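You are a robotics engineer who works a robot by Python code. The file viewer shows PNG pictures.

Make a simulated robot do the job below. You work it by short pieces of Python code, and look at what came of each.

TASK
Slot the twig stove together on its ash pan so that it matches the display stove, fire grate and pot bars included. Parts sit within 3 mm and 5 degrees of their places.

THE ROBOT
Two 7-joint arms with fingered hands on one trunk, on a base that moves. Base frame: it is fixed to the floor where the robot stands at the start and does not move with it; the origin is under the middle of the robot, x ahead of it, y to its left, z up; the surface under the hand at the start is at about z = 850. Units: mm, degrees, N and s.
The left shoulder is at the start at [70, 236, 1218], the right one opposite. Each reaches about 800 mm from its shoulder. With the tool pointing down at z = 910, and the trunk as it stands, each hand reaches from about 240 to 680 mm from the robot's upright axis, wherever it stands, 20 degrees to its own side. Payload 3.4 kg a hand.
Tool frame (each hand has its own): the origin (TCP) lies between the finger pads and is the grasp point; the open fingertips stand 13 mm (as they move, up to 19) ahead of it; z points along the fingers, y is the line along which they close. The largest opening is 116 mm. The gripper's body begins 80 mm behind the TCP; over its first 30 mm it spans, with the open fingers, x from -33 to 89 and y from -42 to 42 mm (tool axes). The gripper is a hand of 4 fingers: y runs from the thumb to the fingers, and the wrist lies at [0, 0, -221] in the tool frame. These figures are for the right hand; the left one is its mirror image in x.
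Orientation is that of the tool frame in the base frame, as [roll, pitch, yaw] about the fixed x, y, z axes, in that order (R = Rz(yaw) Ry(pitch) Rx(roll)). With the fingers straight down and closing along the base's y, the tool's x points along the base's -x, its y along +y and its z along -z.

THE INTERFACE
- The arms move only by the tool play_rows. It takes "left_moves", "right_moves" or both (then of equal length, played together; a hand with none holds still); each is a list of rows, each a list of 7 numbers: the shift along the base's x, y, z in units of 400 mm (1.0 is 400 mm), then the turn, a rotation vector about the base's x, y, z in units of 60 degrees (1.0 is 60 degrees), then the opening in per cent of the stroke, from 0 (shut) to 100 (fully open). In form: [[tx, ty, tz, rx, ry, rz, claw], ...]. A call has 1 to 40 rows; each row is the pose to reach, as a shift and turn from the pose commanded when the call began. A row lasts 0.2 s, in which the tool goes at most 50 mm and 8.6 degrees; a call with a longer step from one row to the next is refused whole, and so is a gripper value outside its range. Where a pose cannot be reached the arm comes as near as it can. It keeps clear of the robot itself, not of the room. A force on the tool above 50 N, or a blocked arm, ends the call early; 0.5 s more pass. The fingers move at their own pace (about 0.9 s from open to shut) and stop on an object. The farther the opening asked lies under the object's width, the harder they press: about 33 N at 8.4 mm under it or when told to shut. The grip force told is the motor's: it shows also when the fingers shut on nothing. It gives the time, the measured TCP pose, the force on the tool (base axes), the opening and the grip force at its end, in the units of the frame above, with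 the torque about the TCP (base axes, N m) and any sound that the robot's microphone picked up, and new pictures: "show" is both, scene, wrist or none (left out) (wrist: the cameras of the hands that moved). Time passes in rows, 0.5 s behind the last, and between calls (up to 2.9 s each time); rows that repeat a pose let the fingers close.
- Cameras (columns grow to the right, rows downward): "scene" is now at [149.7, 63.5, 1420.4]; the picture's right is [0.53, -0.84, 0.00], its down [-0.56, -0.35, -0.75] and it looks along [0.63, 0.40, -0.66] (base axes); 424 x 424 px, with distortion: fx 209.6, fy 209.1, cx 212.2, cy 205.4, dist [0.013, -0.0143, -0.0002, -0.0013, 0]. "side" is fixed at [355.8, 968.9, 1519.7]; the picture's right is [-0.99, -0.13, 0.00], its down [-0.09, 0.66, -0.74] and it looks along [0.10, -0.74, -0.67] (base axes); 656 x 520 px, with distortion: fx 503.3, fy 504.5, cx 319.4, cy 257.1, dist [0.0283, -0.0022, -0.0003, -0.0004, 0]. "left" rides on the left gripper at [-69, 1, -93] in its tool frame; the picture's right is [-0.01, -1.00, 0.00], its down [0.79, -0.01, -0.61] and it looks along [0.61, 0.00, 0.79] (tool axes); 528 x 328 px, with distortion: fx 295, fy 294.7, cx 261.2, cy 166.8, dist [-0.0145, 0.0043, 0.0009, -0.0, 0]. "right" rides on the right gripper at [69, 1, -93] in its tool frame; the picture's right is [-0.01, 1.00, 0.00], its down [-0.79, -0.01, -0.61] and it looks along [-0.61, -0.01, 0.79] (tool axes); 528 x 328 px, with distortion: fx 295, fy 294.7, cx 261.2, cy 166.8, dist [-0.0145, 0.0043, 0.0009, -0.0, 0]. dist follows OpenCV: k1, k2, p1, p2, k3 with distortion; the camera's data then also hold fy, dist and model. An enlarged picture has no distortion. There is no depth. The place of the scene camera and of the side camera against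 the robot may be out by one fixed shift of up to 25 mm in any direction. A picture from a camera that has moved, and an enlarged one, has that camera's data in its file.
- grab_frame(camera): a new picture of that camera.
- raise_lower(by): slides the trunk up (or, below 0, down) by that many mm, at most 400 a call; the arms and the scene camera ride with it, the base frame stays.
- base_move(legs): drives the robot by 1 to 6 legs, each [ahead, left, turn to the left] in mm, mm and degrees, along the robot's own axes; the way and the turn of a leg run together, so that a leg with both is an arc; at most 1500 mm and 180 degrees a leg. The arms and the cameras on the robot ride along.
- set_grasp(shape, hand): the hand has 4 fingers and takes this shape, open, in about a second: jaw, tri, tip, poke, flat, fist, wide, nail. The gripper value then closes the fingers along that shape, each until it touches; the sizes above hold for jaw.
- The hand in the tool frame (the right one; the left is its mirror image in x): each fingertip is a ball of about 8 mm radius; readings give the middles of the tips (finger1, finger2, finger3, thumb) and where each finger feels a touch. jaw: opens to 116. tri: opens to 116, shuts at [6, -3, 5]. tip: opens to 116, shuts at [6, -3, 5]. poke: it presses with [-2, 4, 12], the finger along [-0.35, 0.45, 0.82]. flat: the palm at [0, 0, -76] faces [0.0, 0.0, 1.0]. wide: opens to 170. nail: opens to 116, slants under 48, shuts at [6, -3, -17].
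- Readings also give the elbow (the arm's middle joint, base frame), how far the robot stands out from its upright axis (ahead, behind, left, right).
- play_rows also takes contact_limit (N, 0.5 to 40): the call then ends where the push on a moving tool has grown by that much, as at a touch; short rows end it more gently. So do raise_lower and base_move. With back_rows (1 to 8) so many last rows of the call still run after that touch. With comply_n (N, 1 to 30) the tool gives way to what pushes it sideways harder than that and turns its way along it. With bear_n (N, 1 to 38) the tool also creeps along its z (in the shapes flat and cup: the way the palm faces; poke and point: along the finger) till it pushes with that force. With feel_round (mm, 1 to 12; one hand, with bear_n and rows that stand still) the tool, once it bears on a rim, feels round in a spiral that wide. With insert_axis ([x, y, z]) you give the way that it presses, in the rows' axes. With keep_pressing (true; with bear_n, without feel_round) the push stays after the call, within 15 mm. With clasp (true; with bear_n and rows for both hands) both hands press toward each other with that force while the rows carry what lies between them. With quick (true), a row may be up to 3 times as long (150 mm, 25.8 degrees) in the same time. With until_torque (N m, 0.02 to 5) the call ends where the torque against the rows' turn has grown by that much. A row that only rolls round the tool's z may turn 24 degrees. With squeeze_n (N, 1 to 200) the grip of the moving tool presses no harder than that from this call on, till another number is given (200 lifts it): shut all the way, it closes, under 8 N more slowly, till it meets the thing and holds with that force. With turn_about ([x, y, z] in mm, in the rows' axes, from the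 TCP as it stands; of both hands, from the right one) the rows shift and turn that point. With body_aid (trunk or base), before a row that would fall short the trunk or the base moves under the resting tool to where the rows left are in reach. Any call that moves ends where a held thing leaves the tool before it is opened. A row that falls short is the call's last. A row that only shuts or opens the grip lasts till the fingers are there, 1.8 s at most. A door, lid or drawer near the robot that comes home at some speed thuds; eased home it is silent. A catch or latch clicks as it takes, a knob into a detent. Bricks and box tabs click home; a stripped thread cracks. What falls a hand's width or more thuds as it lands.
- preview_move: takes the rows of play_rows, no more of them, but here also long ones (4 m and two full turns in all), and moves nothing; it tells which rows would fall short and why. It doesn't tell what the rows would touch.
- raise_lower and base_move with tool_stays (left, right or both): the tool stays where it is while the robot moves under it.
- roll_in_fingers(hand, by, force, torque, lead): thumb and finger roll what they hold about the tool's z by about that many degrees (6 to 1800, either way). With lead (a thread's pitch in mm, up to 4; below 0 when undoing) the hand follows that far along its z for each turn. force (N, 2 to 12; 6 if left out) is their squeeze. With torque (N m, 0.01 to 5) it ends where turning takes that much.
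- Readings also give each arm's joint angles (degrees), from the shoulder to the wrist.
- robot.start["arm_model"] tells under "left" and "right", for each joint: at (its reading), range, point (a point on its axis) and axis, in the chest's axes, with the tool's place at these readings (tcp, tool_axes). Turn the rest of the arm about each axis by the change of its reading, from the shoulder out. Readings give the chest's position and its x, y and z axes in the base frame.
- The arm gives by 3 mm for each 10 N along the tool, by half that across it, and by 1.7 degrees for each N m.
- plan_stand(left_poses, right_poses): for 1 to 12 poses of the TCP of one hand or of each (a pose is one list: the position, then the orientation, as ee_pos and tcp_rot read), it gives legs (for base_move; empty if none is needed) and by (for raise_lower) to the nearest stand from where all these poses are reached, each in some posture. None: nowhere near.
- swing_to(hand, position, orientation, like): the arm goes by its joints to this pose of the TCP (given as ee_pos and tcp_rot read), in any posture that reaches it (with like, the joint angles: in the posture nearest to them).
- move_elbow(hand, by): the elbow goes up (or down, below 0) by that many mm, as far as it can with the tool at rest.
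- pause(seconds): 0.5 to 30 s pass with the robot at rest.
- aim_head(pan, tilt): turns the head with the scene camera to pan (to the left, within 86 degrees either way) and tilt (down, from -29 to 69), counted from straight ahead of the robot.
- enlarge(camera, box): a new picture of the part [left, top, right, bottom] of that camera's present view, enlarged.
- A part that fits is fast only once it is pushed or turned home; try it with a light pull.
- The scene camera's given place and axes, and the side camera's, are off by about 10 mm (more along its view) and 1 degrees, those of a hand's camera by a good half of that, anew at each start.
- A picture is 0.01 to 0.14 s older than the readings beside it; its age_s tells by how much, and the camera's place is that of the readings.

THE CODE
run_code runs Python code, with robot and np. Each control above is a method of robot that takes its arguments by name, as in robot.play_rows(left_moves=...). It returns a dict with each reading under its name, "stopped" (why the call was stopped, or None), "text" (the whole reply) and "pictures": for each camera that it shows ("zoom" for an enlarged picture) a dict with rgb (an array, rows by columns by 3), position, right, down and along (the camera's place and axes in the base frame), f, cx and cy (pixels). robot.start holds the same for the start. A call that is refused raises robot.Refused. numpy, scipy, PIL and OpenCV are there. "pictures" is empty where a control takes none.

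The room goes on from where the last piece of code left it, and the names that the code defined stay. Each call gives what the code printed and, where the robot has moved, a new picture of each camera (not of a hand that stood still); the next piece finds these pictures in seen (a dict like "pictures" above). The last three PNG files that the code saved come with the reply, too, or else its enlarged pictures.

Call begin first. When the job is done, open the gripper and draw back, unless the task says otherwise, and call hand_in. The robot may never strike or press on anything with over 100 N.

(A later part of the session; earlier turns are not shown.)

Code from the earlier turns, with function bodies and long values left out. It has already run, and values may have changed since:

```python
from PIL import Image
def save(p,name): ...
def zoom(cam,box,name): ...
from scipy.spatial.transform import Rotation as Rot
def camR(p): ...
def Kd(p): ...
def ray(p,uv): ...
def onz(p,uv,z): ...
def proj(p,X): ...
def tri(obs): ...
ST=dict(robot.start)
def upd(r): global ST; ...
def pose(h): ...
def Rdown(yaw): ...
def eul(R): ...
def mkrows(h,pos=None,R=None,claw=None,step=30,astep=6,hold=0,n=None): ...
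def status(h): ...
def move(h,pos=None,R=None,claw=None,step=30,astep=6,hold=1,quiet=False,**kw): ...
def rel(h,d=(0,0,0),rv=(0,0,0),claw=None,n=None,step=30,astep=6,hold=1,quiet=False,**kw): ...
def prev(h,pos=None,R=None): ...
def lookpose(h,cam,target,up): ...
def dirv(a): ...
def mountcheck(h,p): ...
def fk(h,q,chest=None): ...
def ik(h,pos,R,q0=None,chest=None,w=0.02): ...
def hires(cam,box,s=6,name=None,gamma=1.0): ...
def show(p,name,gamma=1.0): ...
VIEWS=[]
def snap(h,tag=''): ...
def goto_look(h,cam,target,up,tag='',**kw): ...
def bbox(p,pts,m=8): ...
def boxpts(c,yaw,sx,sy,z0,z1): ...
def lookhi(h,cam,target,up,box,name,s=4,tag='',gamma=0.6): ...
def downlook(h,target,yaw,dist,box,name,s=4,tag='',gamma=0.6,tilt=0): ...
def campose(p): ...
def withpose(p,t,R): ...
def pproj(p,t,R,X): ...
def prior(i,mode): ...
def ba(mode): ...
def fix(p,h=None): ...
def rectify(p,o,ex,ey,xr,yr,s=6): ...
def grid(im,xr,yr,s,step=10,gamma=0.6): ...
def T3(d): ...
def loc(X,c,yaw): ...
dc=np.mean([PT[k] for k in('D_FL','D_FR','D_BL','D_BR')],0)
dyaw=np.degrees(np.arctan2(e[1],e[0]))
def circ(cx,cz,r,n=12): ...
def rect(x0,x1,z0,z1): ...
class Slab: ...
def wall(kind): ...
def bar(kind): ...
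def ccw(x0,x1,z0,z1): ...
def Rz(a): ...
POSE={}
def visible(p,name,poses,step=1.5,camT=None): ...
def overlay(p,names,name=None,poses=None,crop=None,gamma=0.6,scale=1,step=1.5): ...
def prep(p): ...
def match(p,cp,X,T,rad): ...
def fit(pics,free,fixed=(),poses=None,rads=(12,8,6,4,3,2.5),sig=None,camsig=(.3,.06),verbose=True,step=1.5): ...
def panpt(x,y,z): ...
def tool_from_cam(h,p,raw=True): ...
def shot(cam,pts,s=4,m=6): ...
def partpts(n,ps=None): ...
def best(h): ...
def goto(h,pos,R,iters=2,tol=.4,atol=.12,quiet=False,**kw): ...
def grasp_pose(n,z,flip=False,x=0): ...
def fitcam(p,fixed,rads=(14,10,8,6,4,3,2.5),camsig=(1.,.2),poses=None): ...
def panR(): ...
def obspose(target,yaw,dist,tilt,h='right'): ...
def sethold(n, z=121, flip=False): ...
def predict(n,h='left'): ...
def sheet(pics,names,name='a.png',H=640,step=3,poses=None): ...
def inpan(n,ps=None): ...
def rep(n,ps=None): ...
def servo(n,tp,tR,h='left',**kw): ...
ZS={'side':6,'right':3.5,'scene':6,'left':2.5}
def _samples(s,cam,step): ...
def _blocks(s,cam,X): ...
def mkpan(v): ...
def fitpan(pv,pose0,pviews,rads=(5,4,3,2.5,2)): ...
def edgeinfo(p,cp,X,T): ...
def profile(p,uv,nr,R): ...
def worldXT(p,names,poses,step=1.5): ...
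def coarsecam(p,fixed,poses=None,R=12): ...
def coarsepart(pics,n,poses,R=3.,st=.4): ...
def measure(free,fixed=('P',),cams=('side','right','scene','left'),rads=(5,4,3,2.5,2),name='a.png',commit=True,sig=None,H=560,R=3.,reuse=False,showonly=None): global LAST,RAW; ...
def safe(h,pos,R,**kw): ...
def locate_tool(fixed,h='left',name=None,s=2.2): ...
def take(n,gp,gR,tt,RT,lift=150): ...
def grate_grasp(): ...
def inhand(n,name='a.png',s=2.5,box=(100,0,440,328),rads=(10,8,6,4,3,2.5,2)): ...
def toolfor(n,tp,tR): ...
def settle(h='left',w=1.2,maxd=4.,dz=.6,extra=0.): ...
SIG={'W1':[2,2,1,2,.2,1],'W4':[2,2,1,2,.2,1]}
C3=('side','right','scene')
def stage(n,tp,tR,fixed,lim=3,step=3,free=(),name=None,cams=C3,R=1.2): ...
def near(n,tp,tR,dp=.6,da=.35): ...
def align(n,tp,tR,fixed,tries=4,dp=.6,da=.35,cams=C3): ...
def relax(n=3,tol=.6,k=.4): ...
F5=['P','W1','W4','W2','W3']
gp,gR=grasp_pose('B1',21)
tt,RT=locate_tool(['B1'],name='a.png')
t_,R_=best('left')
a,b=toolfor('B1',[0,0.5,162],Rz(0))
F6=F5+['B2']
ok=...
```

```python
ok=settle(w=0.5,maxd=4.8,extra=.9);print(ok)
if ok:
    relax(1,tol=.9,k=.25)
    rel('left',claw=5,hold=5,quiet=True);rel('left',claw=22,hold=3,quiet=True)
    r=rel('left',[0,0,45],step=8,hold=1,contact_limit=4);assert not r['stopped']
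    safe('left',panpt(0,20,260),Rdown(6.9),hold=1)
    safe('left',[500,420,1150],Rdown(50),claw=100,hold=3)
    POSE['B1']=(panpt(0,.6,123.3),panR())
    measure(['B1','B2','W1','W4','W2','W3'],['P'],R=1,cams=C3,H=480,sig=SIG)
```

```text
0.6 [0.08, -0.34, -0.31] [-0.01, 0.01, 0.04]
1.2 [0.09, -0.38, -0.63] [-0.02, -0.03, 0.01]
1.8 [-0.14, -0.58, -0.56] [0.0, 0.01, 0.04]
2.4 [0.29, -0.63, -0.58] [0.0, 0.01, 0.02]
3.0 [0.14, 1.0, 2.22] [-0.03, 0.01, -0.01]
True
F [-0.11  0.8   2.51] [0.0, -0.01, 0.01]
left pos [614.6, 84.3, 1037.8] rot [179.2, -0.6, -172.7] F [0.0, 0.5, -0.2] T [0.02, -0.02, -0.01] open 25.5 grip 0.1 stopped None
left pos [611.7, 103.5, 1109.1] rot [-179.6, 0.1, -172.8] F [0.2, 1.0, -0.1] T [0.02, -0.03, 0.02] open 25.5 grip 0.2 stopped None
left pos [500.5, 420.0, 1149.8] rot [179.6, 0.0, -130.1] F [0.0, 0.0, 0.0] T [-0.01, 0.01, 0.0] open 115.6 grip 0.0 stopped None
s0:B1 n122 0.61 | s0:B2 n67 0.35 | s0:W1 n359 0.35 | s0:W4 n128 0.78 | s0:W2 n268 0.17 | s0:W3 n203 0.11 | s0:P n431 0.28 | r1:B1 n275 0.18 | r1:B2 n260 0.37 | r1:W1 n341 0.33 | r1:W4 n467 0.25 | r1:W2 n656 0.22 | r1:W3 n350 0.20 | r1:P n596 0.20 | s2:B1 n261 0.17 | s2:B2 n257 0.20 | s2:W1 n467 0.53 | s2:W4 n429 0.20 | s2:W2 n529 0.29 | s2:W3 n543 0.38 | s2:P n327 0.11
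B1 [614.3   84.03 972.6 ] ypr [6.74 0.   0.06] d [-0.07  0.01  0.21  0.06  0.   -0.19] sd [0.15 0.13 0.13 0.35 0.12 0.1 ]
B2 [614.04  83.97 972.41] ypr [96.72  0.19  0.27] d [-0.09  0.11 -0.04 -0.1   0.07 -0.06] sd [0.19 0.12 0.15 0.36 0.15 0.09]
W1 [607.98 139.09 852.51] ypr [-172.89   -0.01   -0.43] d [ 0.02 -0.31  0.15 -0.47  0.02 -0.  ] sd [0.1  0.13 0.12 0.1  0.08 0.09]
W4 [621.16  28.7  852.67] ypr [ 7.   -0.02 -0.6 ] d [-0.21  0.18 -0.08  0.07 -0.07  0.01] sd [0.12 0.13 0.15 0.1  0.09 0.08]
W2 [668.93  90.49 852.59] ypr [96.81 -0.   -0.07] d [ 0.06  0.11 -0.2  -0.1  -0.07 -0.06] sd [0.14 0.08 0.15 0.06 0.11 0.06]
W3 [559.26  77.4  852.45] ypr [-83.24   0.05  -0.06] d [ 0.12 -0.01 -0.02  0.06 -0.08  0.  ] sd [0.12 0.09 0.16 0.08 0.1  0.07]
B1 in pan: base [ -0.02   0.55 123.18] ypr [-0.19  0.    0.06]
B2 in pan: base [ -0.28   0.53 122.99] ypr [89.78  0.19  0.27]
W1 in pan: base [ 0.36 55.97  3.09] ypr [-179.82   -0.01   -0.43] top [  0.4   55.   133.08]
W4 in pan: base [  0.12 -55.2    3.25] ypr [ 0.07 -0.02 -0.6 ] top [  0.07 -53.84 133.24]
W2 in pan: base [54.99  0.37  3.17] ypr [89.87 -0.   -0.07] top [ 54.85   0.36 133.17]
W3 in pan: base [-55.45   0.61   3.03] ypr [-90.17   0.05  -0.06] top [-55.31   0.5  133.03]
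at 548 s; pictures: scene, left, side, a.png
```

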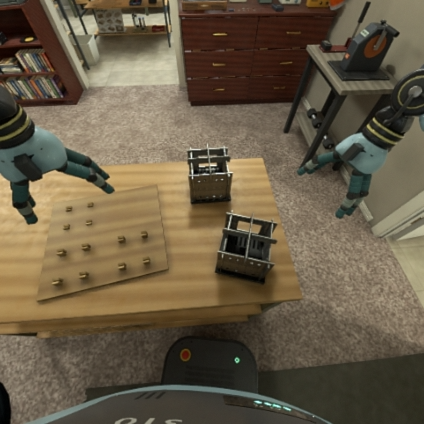

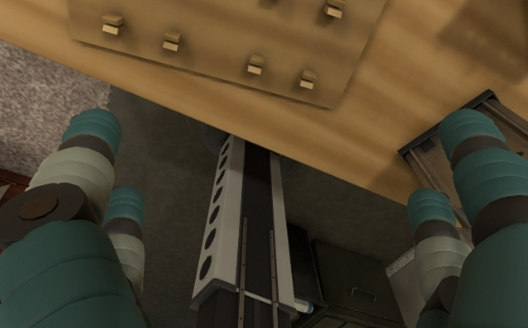

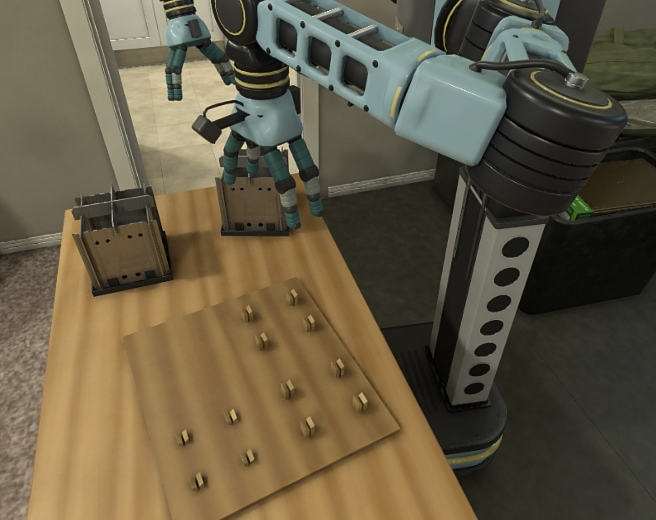

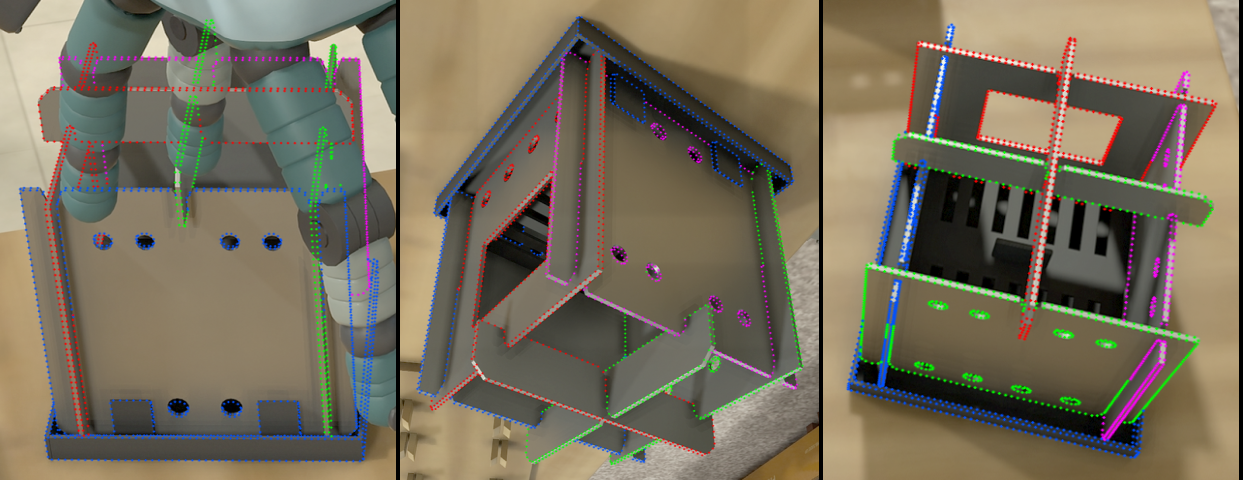

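```python
safe('left',[440,560,1150],Rdown(80),hold=1)
safe('right',[720,-20,1160],Rdown(165),hold=1)
pp,RR=lookpose('right',panpt(-5,0,400),panpt(0,0,0),dirv(6.9));print(pp)
safe('right',pp,RR,hold=3)
ZS['right']=5
measure(['G','B1','B2','W1','W4','W2','W3'],['P'],R=1,cams=C3,name=None,sig=SIG)
mine=[p for p in LAST if p['cam']=='right'][0]
def topview(p,c,yaw): return (255*(rectify(p,np.r_[c[:2],982.6],dirv(yaw-90),dirv(yaw),(-82,82),(-82,82),4)/255.)**.6).astype(np.uint8)
Image.fromarray(np.hstack([topview(VIEWS[0]['c'],dc,dyaw),topview(mine,POSE['P'][0],6.93)])).save('a.png')
# the same model laid on the display stove
DP={};Rd=Rz(dyaw);od=np.r_[dc[:2],POSE['P'][0][2]]
for n,(t,y) in dict(P=((0,0,0),0),W1=((0,55,3.2),180),W4=((0,-55,3.2),0),W2=((55,0,3.2),90),W3=((-55,0,3.2),-90),G=((0,0,35),90),B2=((0,0,123.2),90),B1=((0,0,123.2),0)).items(): DP[n]=(od+Rd.apply(t),Rd*Rz(y))
ps,_=fit([VIEWS[i]['c'] for i in(0,1,14,15)],list(DP),poses=DP,rads=(6,4,3,2.5),verbose=False,step=2.5)
for n in DP: print('display',n,Rd.inv().apply(ps[n][0]-od),(Rd.inv()*ps[n][1]).as_euler('ZYX',degrees=True))
```

```text
left pos [437.5, 560.6, 1150.4] rot [179.9, 0.0, -100.2] F [-0.7, -1.0, 0.4] T [-0.03, -0.02, -0.04] open 115.6 grip 0.0 stopped None
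right pos [720.1, -19.1, 1160.8] rot [-179.9, 0.0, -15.0] F [-0.3, 0.1, 0.4] T [0.01, 0.03, 0.0] open 115.7 grip 0.1 stopped None
[ 612.88   82.77 1135.01]
right pos [613.3, 81.5, 1134.4] rot [179.9, -38.5, 7.7] F [1.0, 0.0, 0.1] T [0.0, -0.01, -0.03] open 115.7 grip 0.0 stopped None
s0:B1 n220 0.76 | s0:B2 n258 0.12 | s0:W1 n288 0.30 | s0:W4 n179 0.71 | s0:W2 n419 0.09 | s0:W3 n75 1.31 | s0:P n261 0.44 | r1:G n152 0.37 | r1:B1 n226 0.31 | r1:B2 n240 0.22 | r1:W1 n357 0.23 | r1:W4 n420 0.27 | r1:W2 n509 0.21 | r1:W3 n425 0.28 | r1:P n53 0.32 | s2:G n126 0.55 | s2:B1 n183 0.54 | s2:B2 n150 0.17 | s2:W1 n382 0.51 | s2:W4 n115 0.36 | s2:W2 n211 0.28 | s2:W3 n465 0.32 | s2:P n389 0.18
G [614.84  84.26 883.43] ypr [96.98  0.34 -0.36] d [-0.4  -0.41 -0.75  0.09 -0.13 -0.03] sd [0.27 0.18 0.81 0.7  1.3  0.16]
B1 [614.28  84.39 972.71] ypr [ 6.69 -0.03  0.89] d [-0.24 -0.22  0.05  0.83 -0.03 -0.05] sd [0.25 0.14 0.19 0.2  0.2  0.06]
B2 [614.27  83.95 972.37] ypr [96.82 -0.14 -0.07] d [ 0.07 -0.39 -0.64 -0.34 -0.34  0.11] sd [0.29 0.11 0.36 0.18 0.39 0.06]
W1 [608.27 137.96 852.6 ] ypr [-173.04    0.03    0.07] d [-0.4   0.84 -0.24  0.5   0.05 -0.15] sd [0.12 0.16 0.2  0.11 0.1  0.06]
W4 [621.12  28.64 852.72] ypr [ 6.93  0.05 -0.65] d [ 0.44 -0.51 -0.02 -0.05  0.07 -0.07] sd [0.15 0.15 0.23 0.08 0.13 0.07]
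W2 [668.92  90.58 852.69] ypr [96.9  -0.04 -0.03] d [-0.46 -0.32  0.03  0.04 -0.04  0.09] sd [0.17 0.1  0.29 0.06 0.15 0.06]
W3 [559.65  77.43 852.1 ] ypr [-83.21   0.09   0.02] d [ 0.28  0.46 -0.55  0.09  0.04  0.03] sd [0.15 0.1  0.33 0.06 0.12 0.07]
G in pan: base [ 0.55  0.71 34.  ] ypr [90.05  0.34 -0.36]
B1 in pan: base [  0.     0.91 123.29] ypr [-0.24 -0.03  0.89]
B2 in pan: base [ -0.06   0.47 122.95] ypr [89.89 -0.14 -0.07]
W1 in pan: base [ 0.51 54.81  3.17] ypr [-179.98    0.03    0.07] top [  0.43  54.97 133.17]
W4 in pan: base [  0.07 -55.25   3.3 ] ypr [ 0.    0.05 -0.65] top [  0.18 -53.77 133.29]
W2 in pan: base [55.    0.46  3.27] ypr [89.96 -0.04 -0.03] top [ 54.93   0.36 133.27]
W3 in pan: base [-55.07   0.6    2.67] ypr [-90.14   0.09   0.02] top [-55.12   0.39 132.67]
display P [ 0.67  0.44 -0.2 ] [0.13 0.14 0.42]
display W1 [ 0.54 55.34  3.43] [-179.94    0.11   -0.05]
display W4 [  0.51 -54.62   3.45] [ 0.09 -0.06  0.1 ]
display W2 [55.76  0.39  3.55] [90.03 -0.05 -0.15]
display W3 [-54.43   0.28   3.29] [-89.94   0.07   0.11]
display G [ 0.43  0.34 35.17] [89.88  0.36  0.08]
display B2 [  0.4    0.24 123.57] [90.03 -0.02  0.01]
display B1 [  0.29   0.2  123.61] [ 0.07 -0.02  0.16]
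at 555 s; pictures: scene, right, left, side, a.png
```

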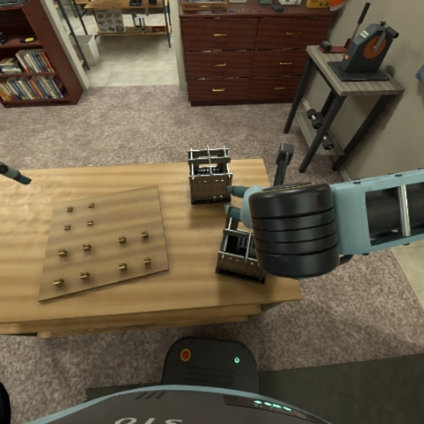

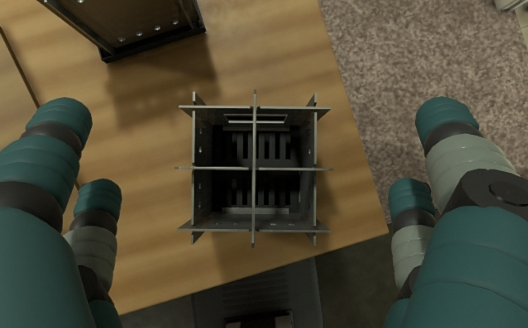

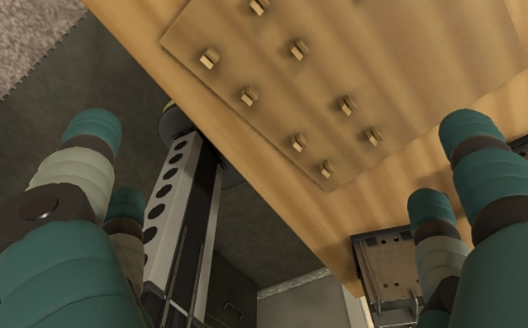

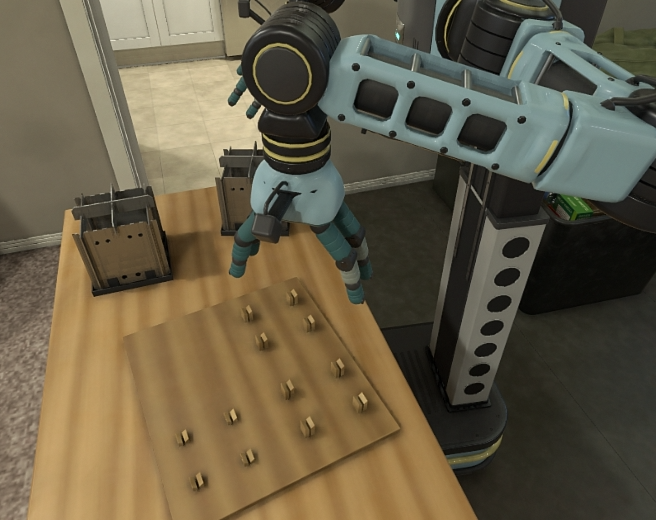

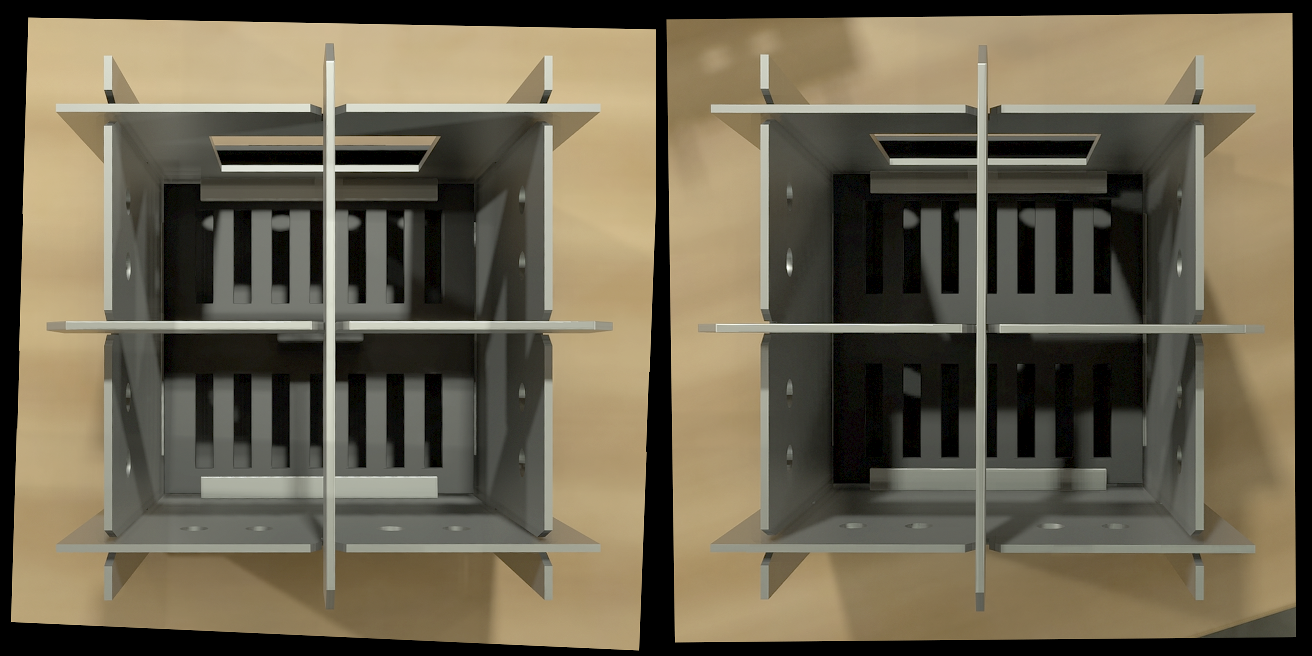

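```python
safe('right',[680,-200,1180],Rdown(130),hold=1)
safe('left',[330,640,1180],Rdown(80),hold=1)
r=upd(robot.pause(seconds=10))
ZS['right']=4
measure(['B1','B2','W1','W4','W2','W3'],['P'],R=1,cams=C3,name=None,sig=SIG)
print(ST['left_opening'],ST['right_opening'])
hires('side',[60,130,310,305],4,'a.png',0.75);
```

```text
right pos [677.9, -199.2, 1180.5] rot [179.4, 0.4, -50.2] F [0.6, -0.8, 0.2] T [-0.04, -0.02, -0.01] open 115.7 grip 0.0 stopped None
left pos [329.4, 639.2, 1180.4] rot [180.0, 0.2, -99.9] F [-0.3, 0.3, -0.3] T [0.0, 0.02, -0.01] open 115.6 grip 0.1 stopped None
s0:B1 n302 0.54 | s0:B2 n258 0.11 | s0:W1 n525 0.40 | s0:W4 n368 0.49 | s0:W2 n416 0.15 | s0:W3 n359 0.11 | s0:P n583 0.26 | r1:B1 n259 0.21 | r1:B2 n264 0.30 | r1:W1 n285 0.26 | r1:W4 n449 0.16 | r1:W2 n464 0.54 | r1:W3 n395 0.11 | r1:P n608 0.30 | s2:B1 n264 0.16 | s2:B2 n252 0.19 | s2:W1 n469 0.56 | s2:W4 n431 0.20 | s2:W2 n529 0.28 | s2:W3 n560 0.44 | s2:P n376 0.20
B1 [614.21  83.89 972.52] ypr [ 6.74  0.02 -0.13] d [ 0.11 -0.13  0.01 -1.02  0.05  0.05] sd [0.16 0.12 0.1  0.32 0.1  0.1 ]
B2 [614.16  83.85 972.6 ] ypr [96.73  0.13  0.12] d [ 0.04  0.14  0.29  0.19  0.27 -0.09] sd [0.23 0.09 0.22 0.27 0.24 0.07]
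W1 [607.92 139.35 852.54] ypr [-172.85    0.03   -0.58] d [ 0.24 -0.64  0.14 -0.65 -0.01  0.19] sd [0.09 0.13 0.11 0.1  0.08 0.09]
W4 [620.96  28.58 852.63] ypr [ 6.94  0.07 -0.59] d [-0.19  0.09 -0.16  0.06  0.02  0.01] sd [0.09 0.13 0.12 0.1  0.08 0.09]
W2 [669.    90.32 852.71] ypr [96.82  0.1  -0.05] d [-0.16  0.05 -0.05 -0.02  0.14 -0.08] sd [0.16 0.07 0.24 0.07 0.18 0.05]
W3 [559.27  77.51 852.5 ] ypr [-83.23   0.17  -0.11] d [-0.09 -0.01  0.47 -0.13  0.07 -0.02] sd [0.14 0.08 0.22 0.06 0.13 0.05]
B1 in pan: base [ -0.12   0.43 123.1 ] ypr [-0.19  0.02 -0.13]
B2 in pan: base [ -0.18   0.39 123.17] ypr [89.8   0.13  0.12]
W1 in pan: base [ 0.33 56.24  3.11] ypr [-179.79    0.03   -0.58] top [  0.27  54.93 133.11]
W4 in pan: base [ -0.1  -55.3    3.21] ypr [ 0.01  0.07 -0.59] top [  0.06 -53.96 133.2 ]
W2 in pan: base [55.04  0.19  3.28] ypr [89.89  0.1  -0.05] top [ 54.93   0.42 133.28]
W3 in pan: base [-55.43   0.73   3.08] ypr [-90.16   0.17  -0.11] top [-55.19   0.35 133.07]
115.6 115.7
at 570 s; pictures: scene, right, left, side, a.png
```

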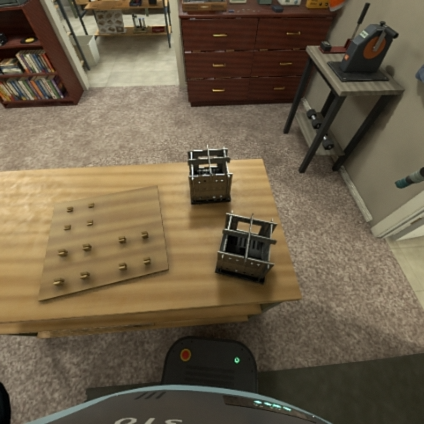

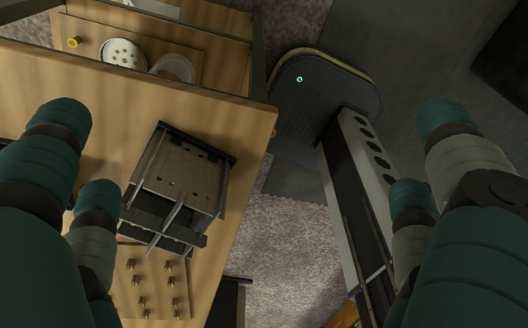

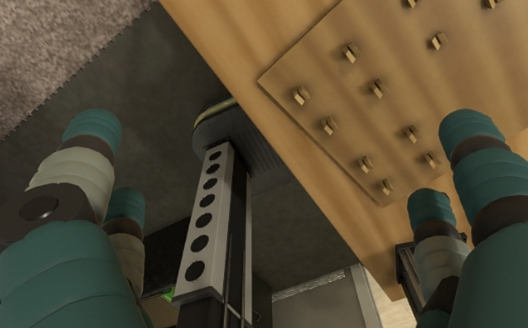

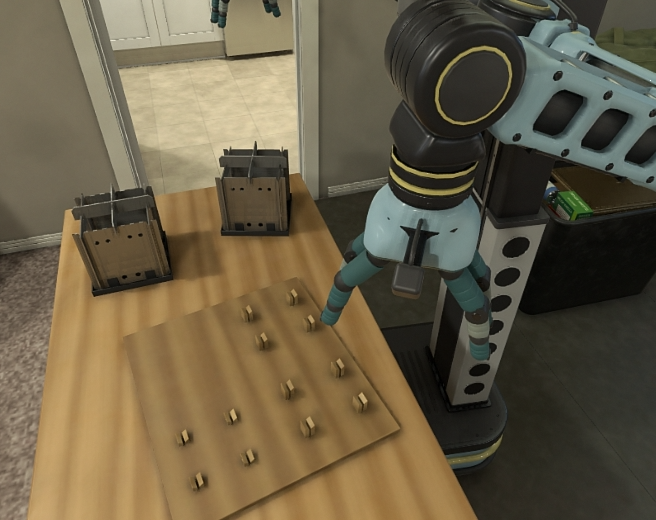

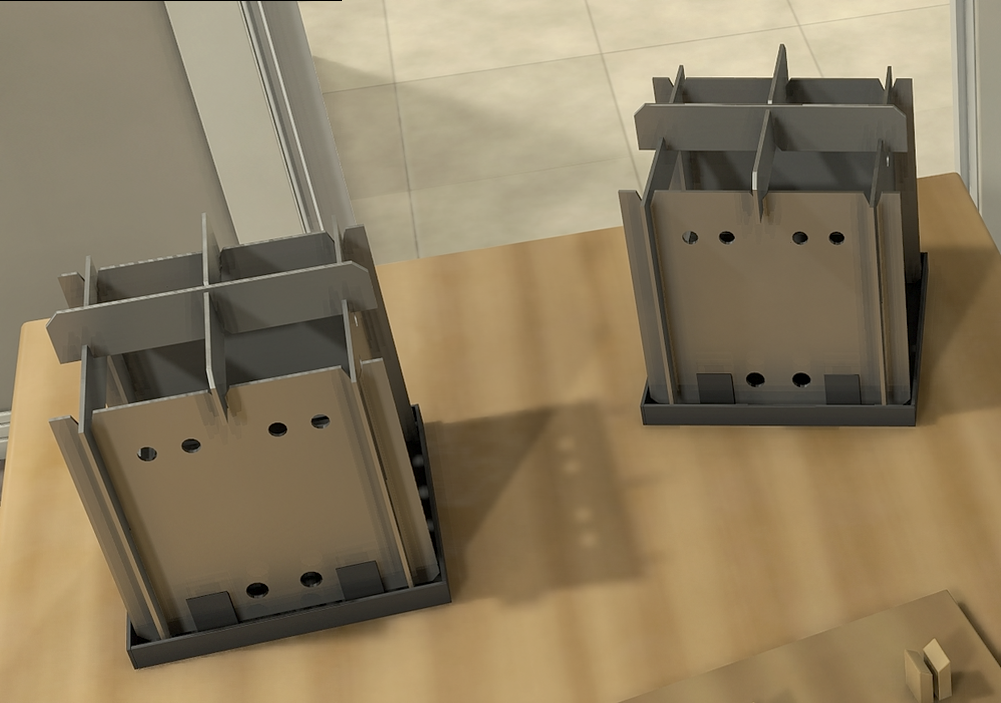

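Request:
hand_in()

```text
Handed in.
```

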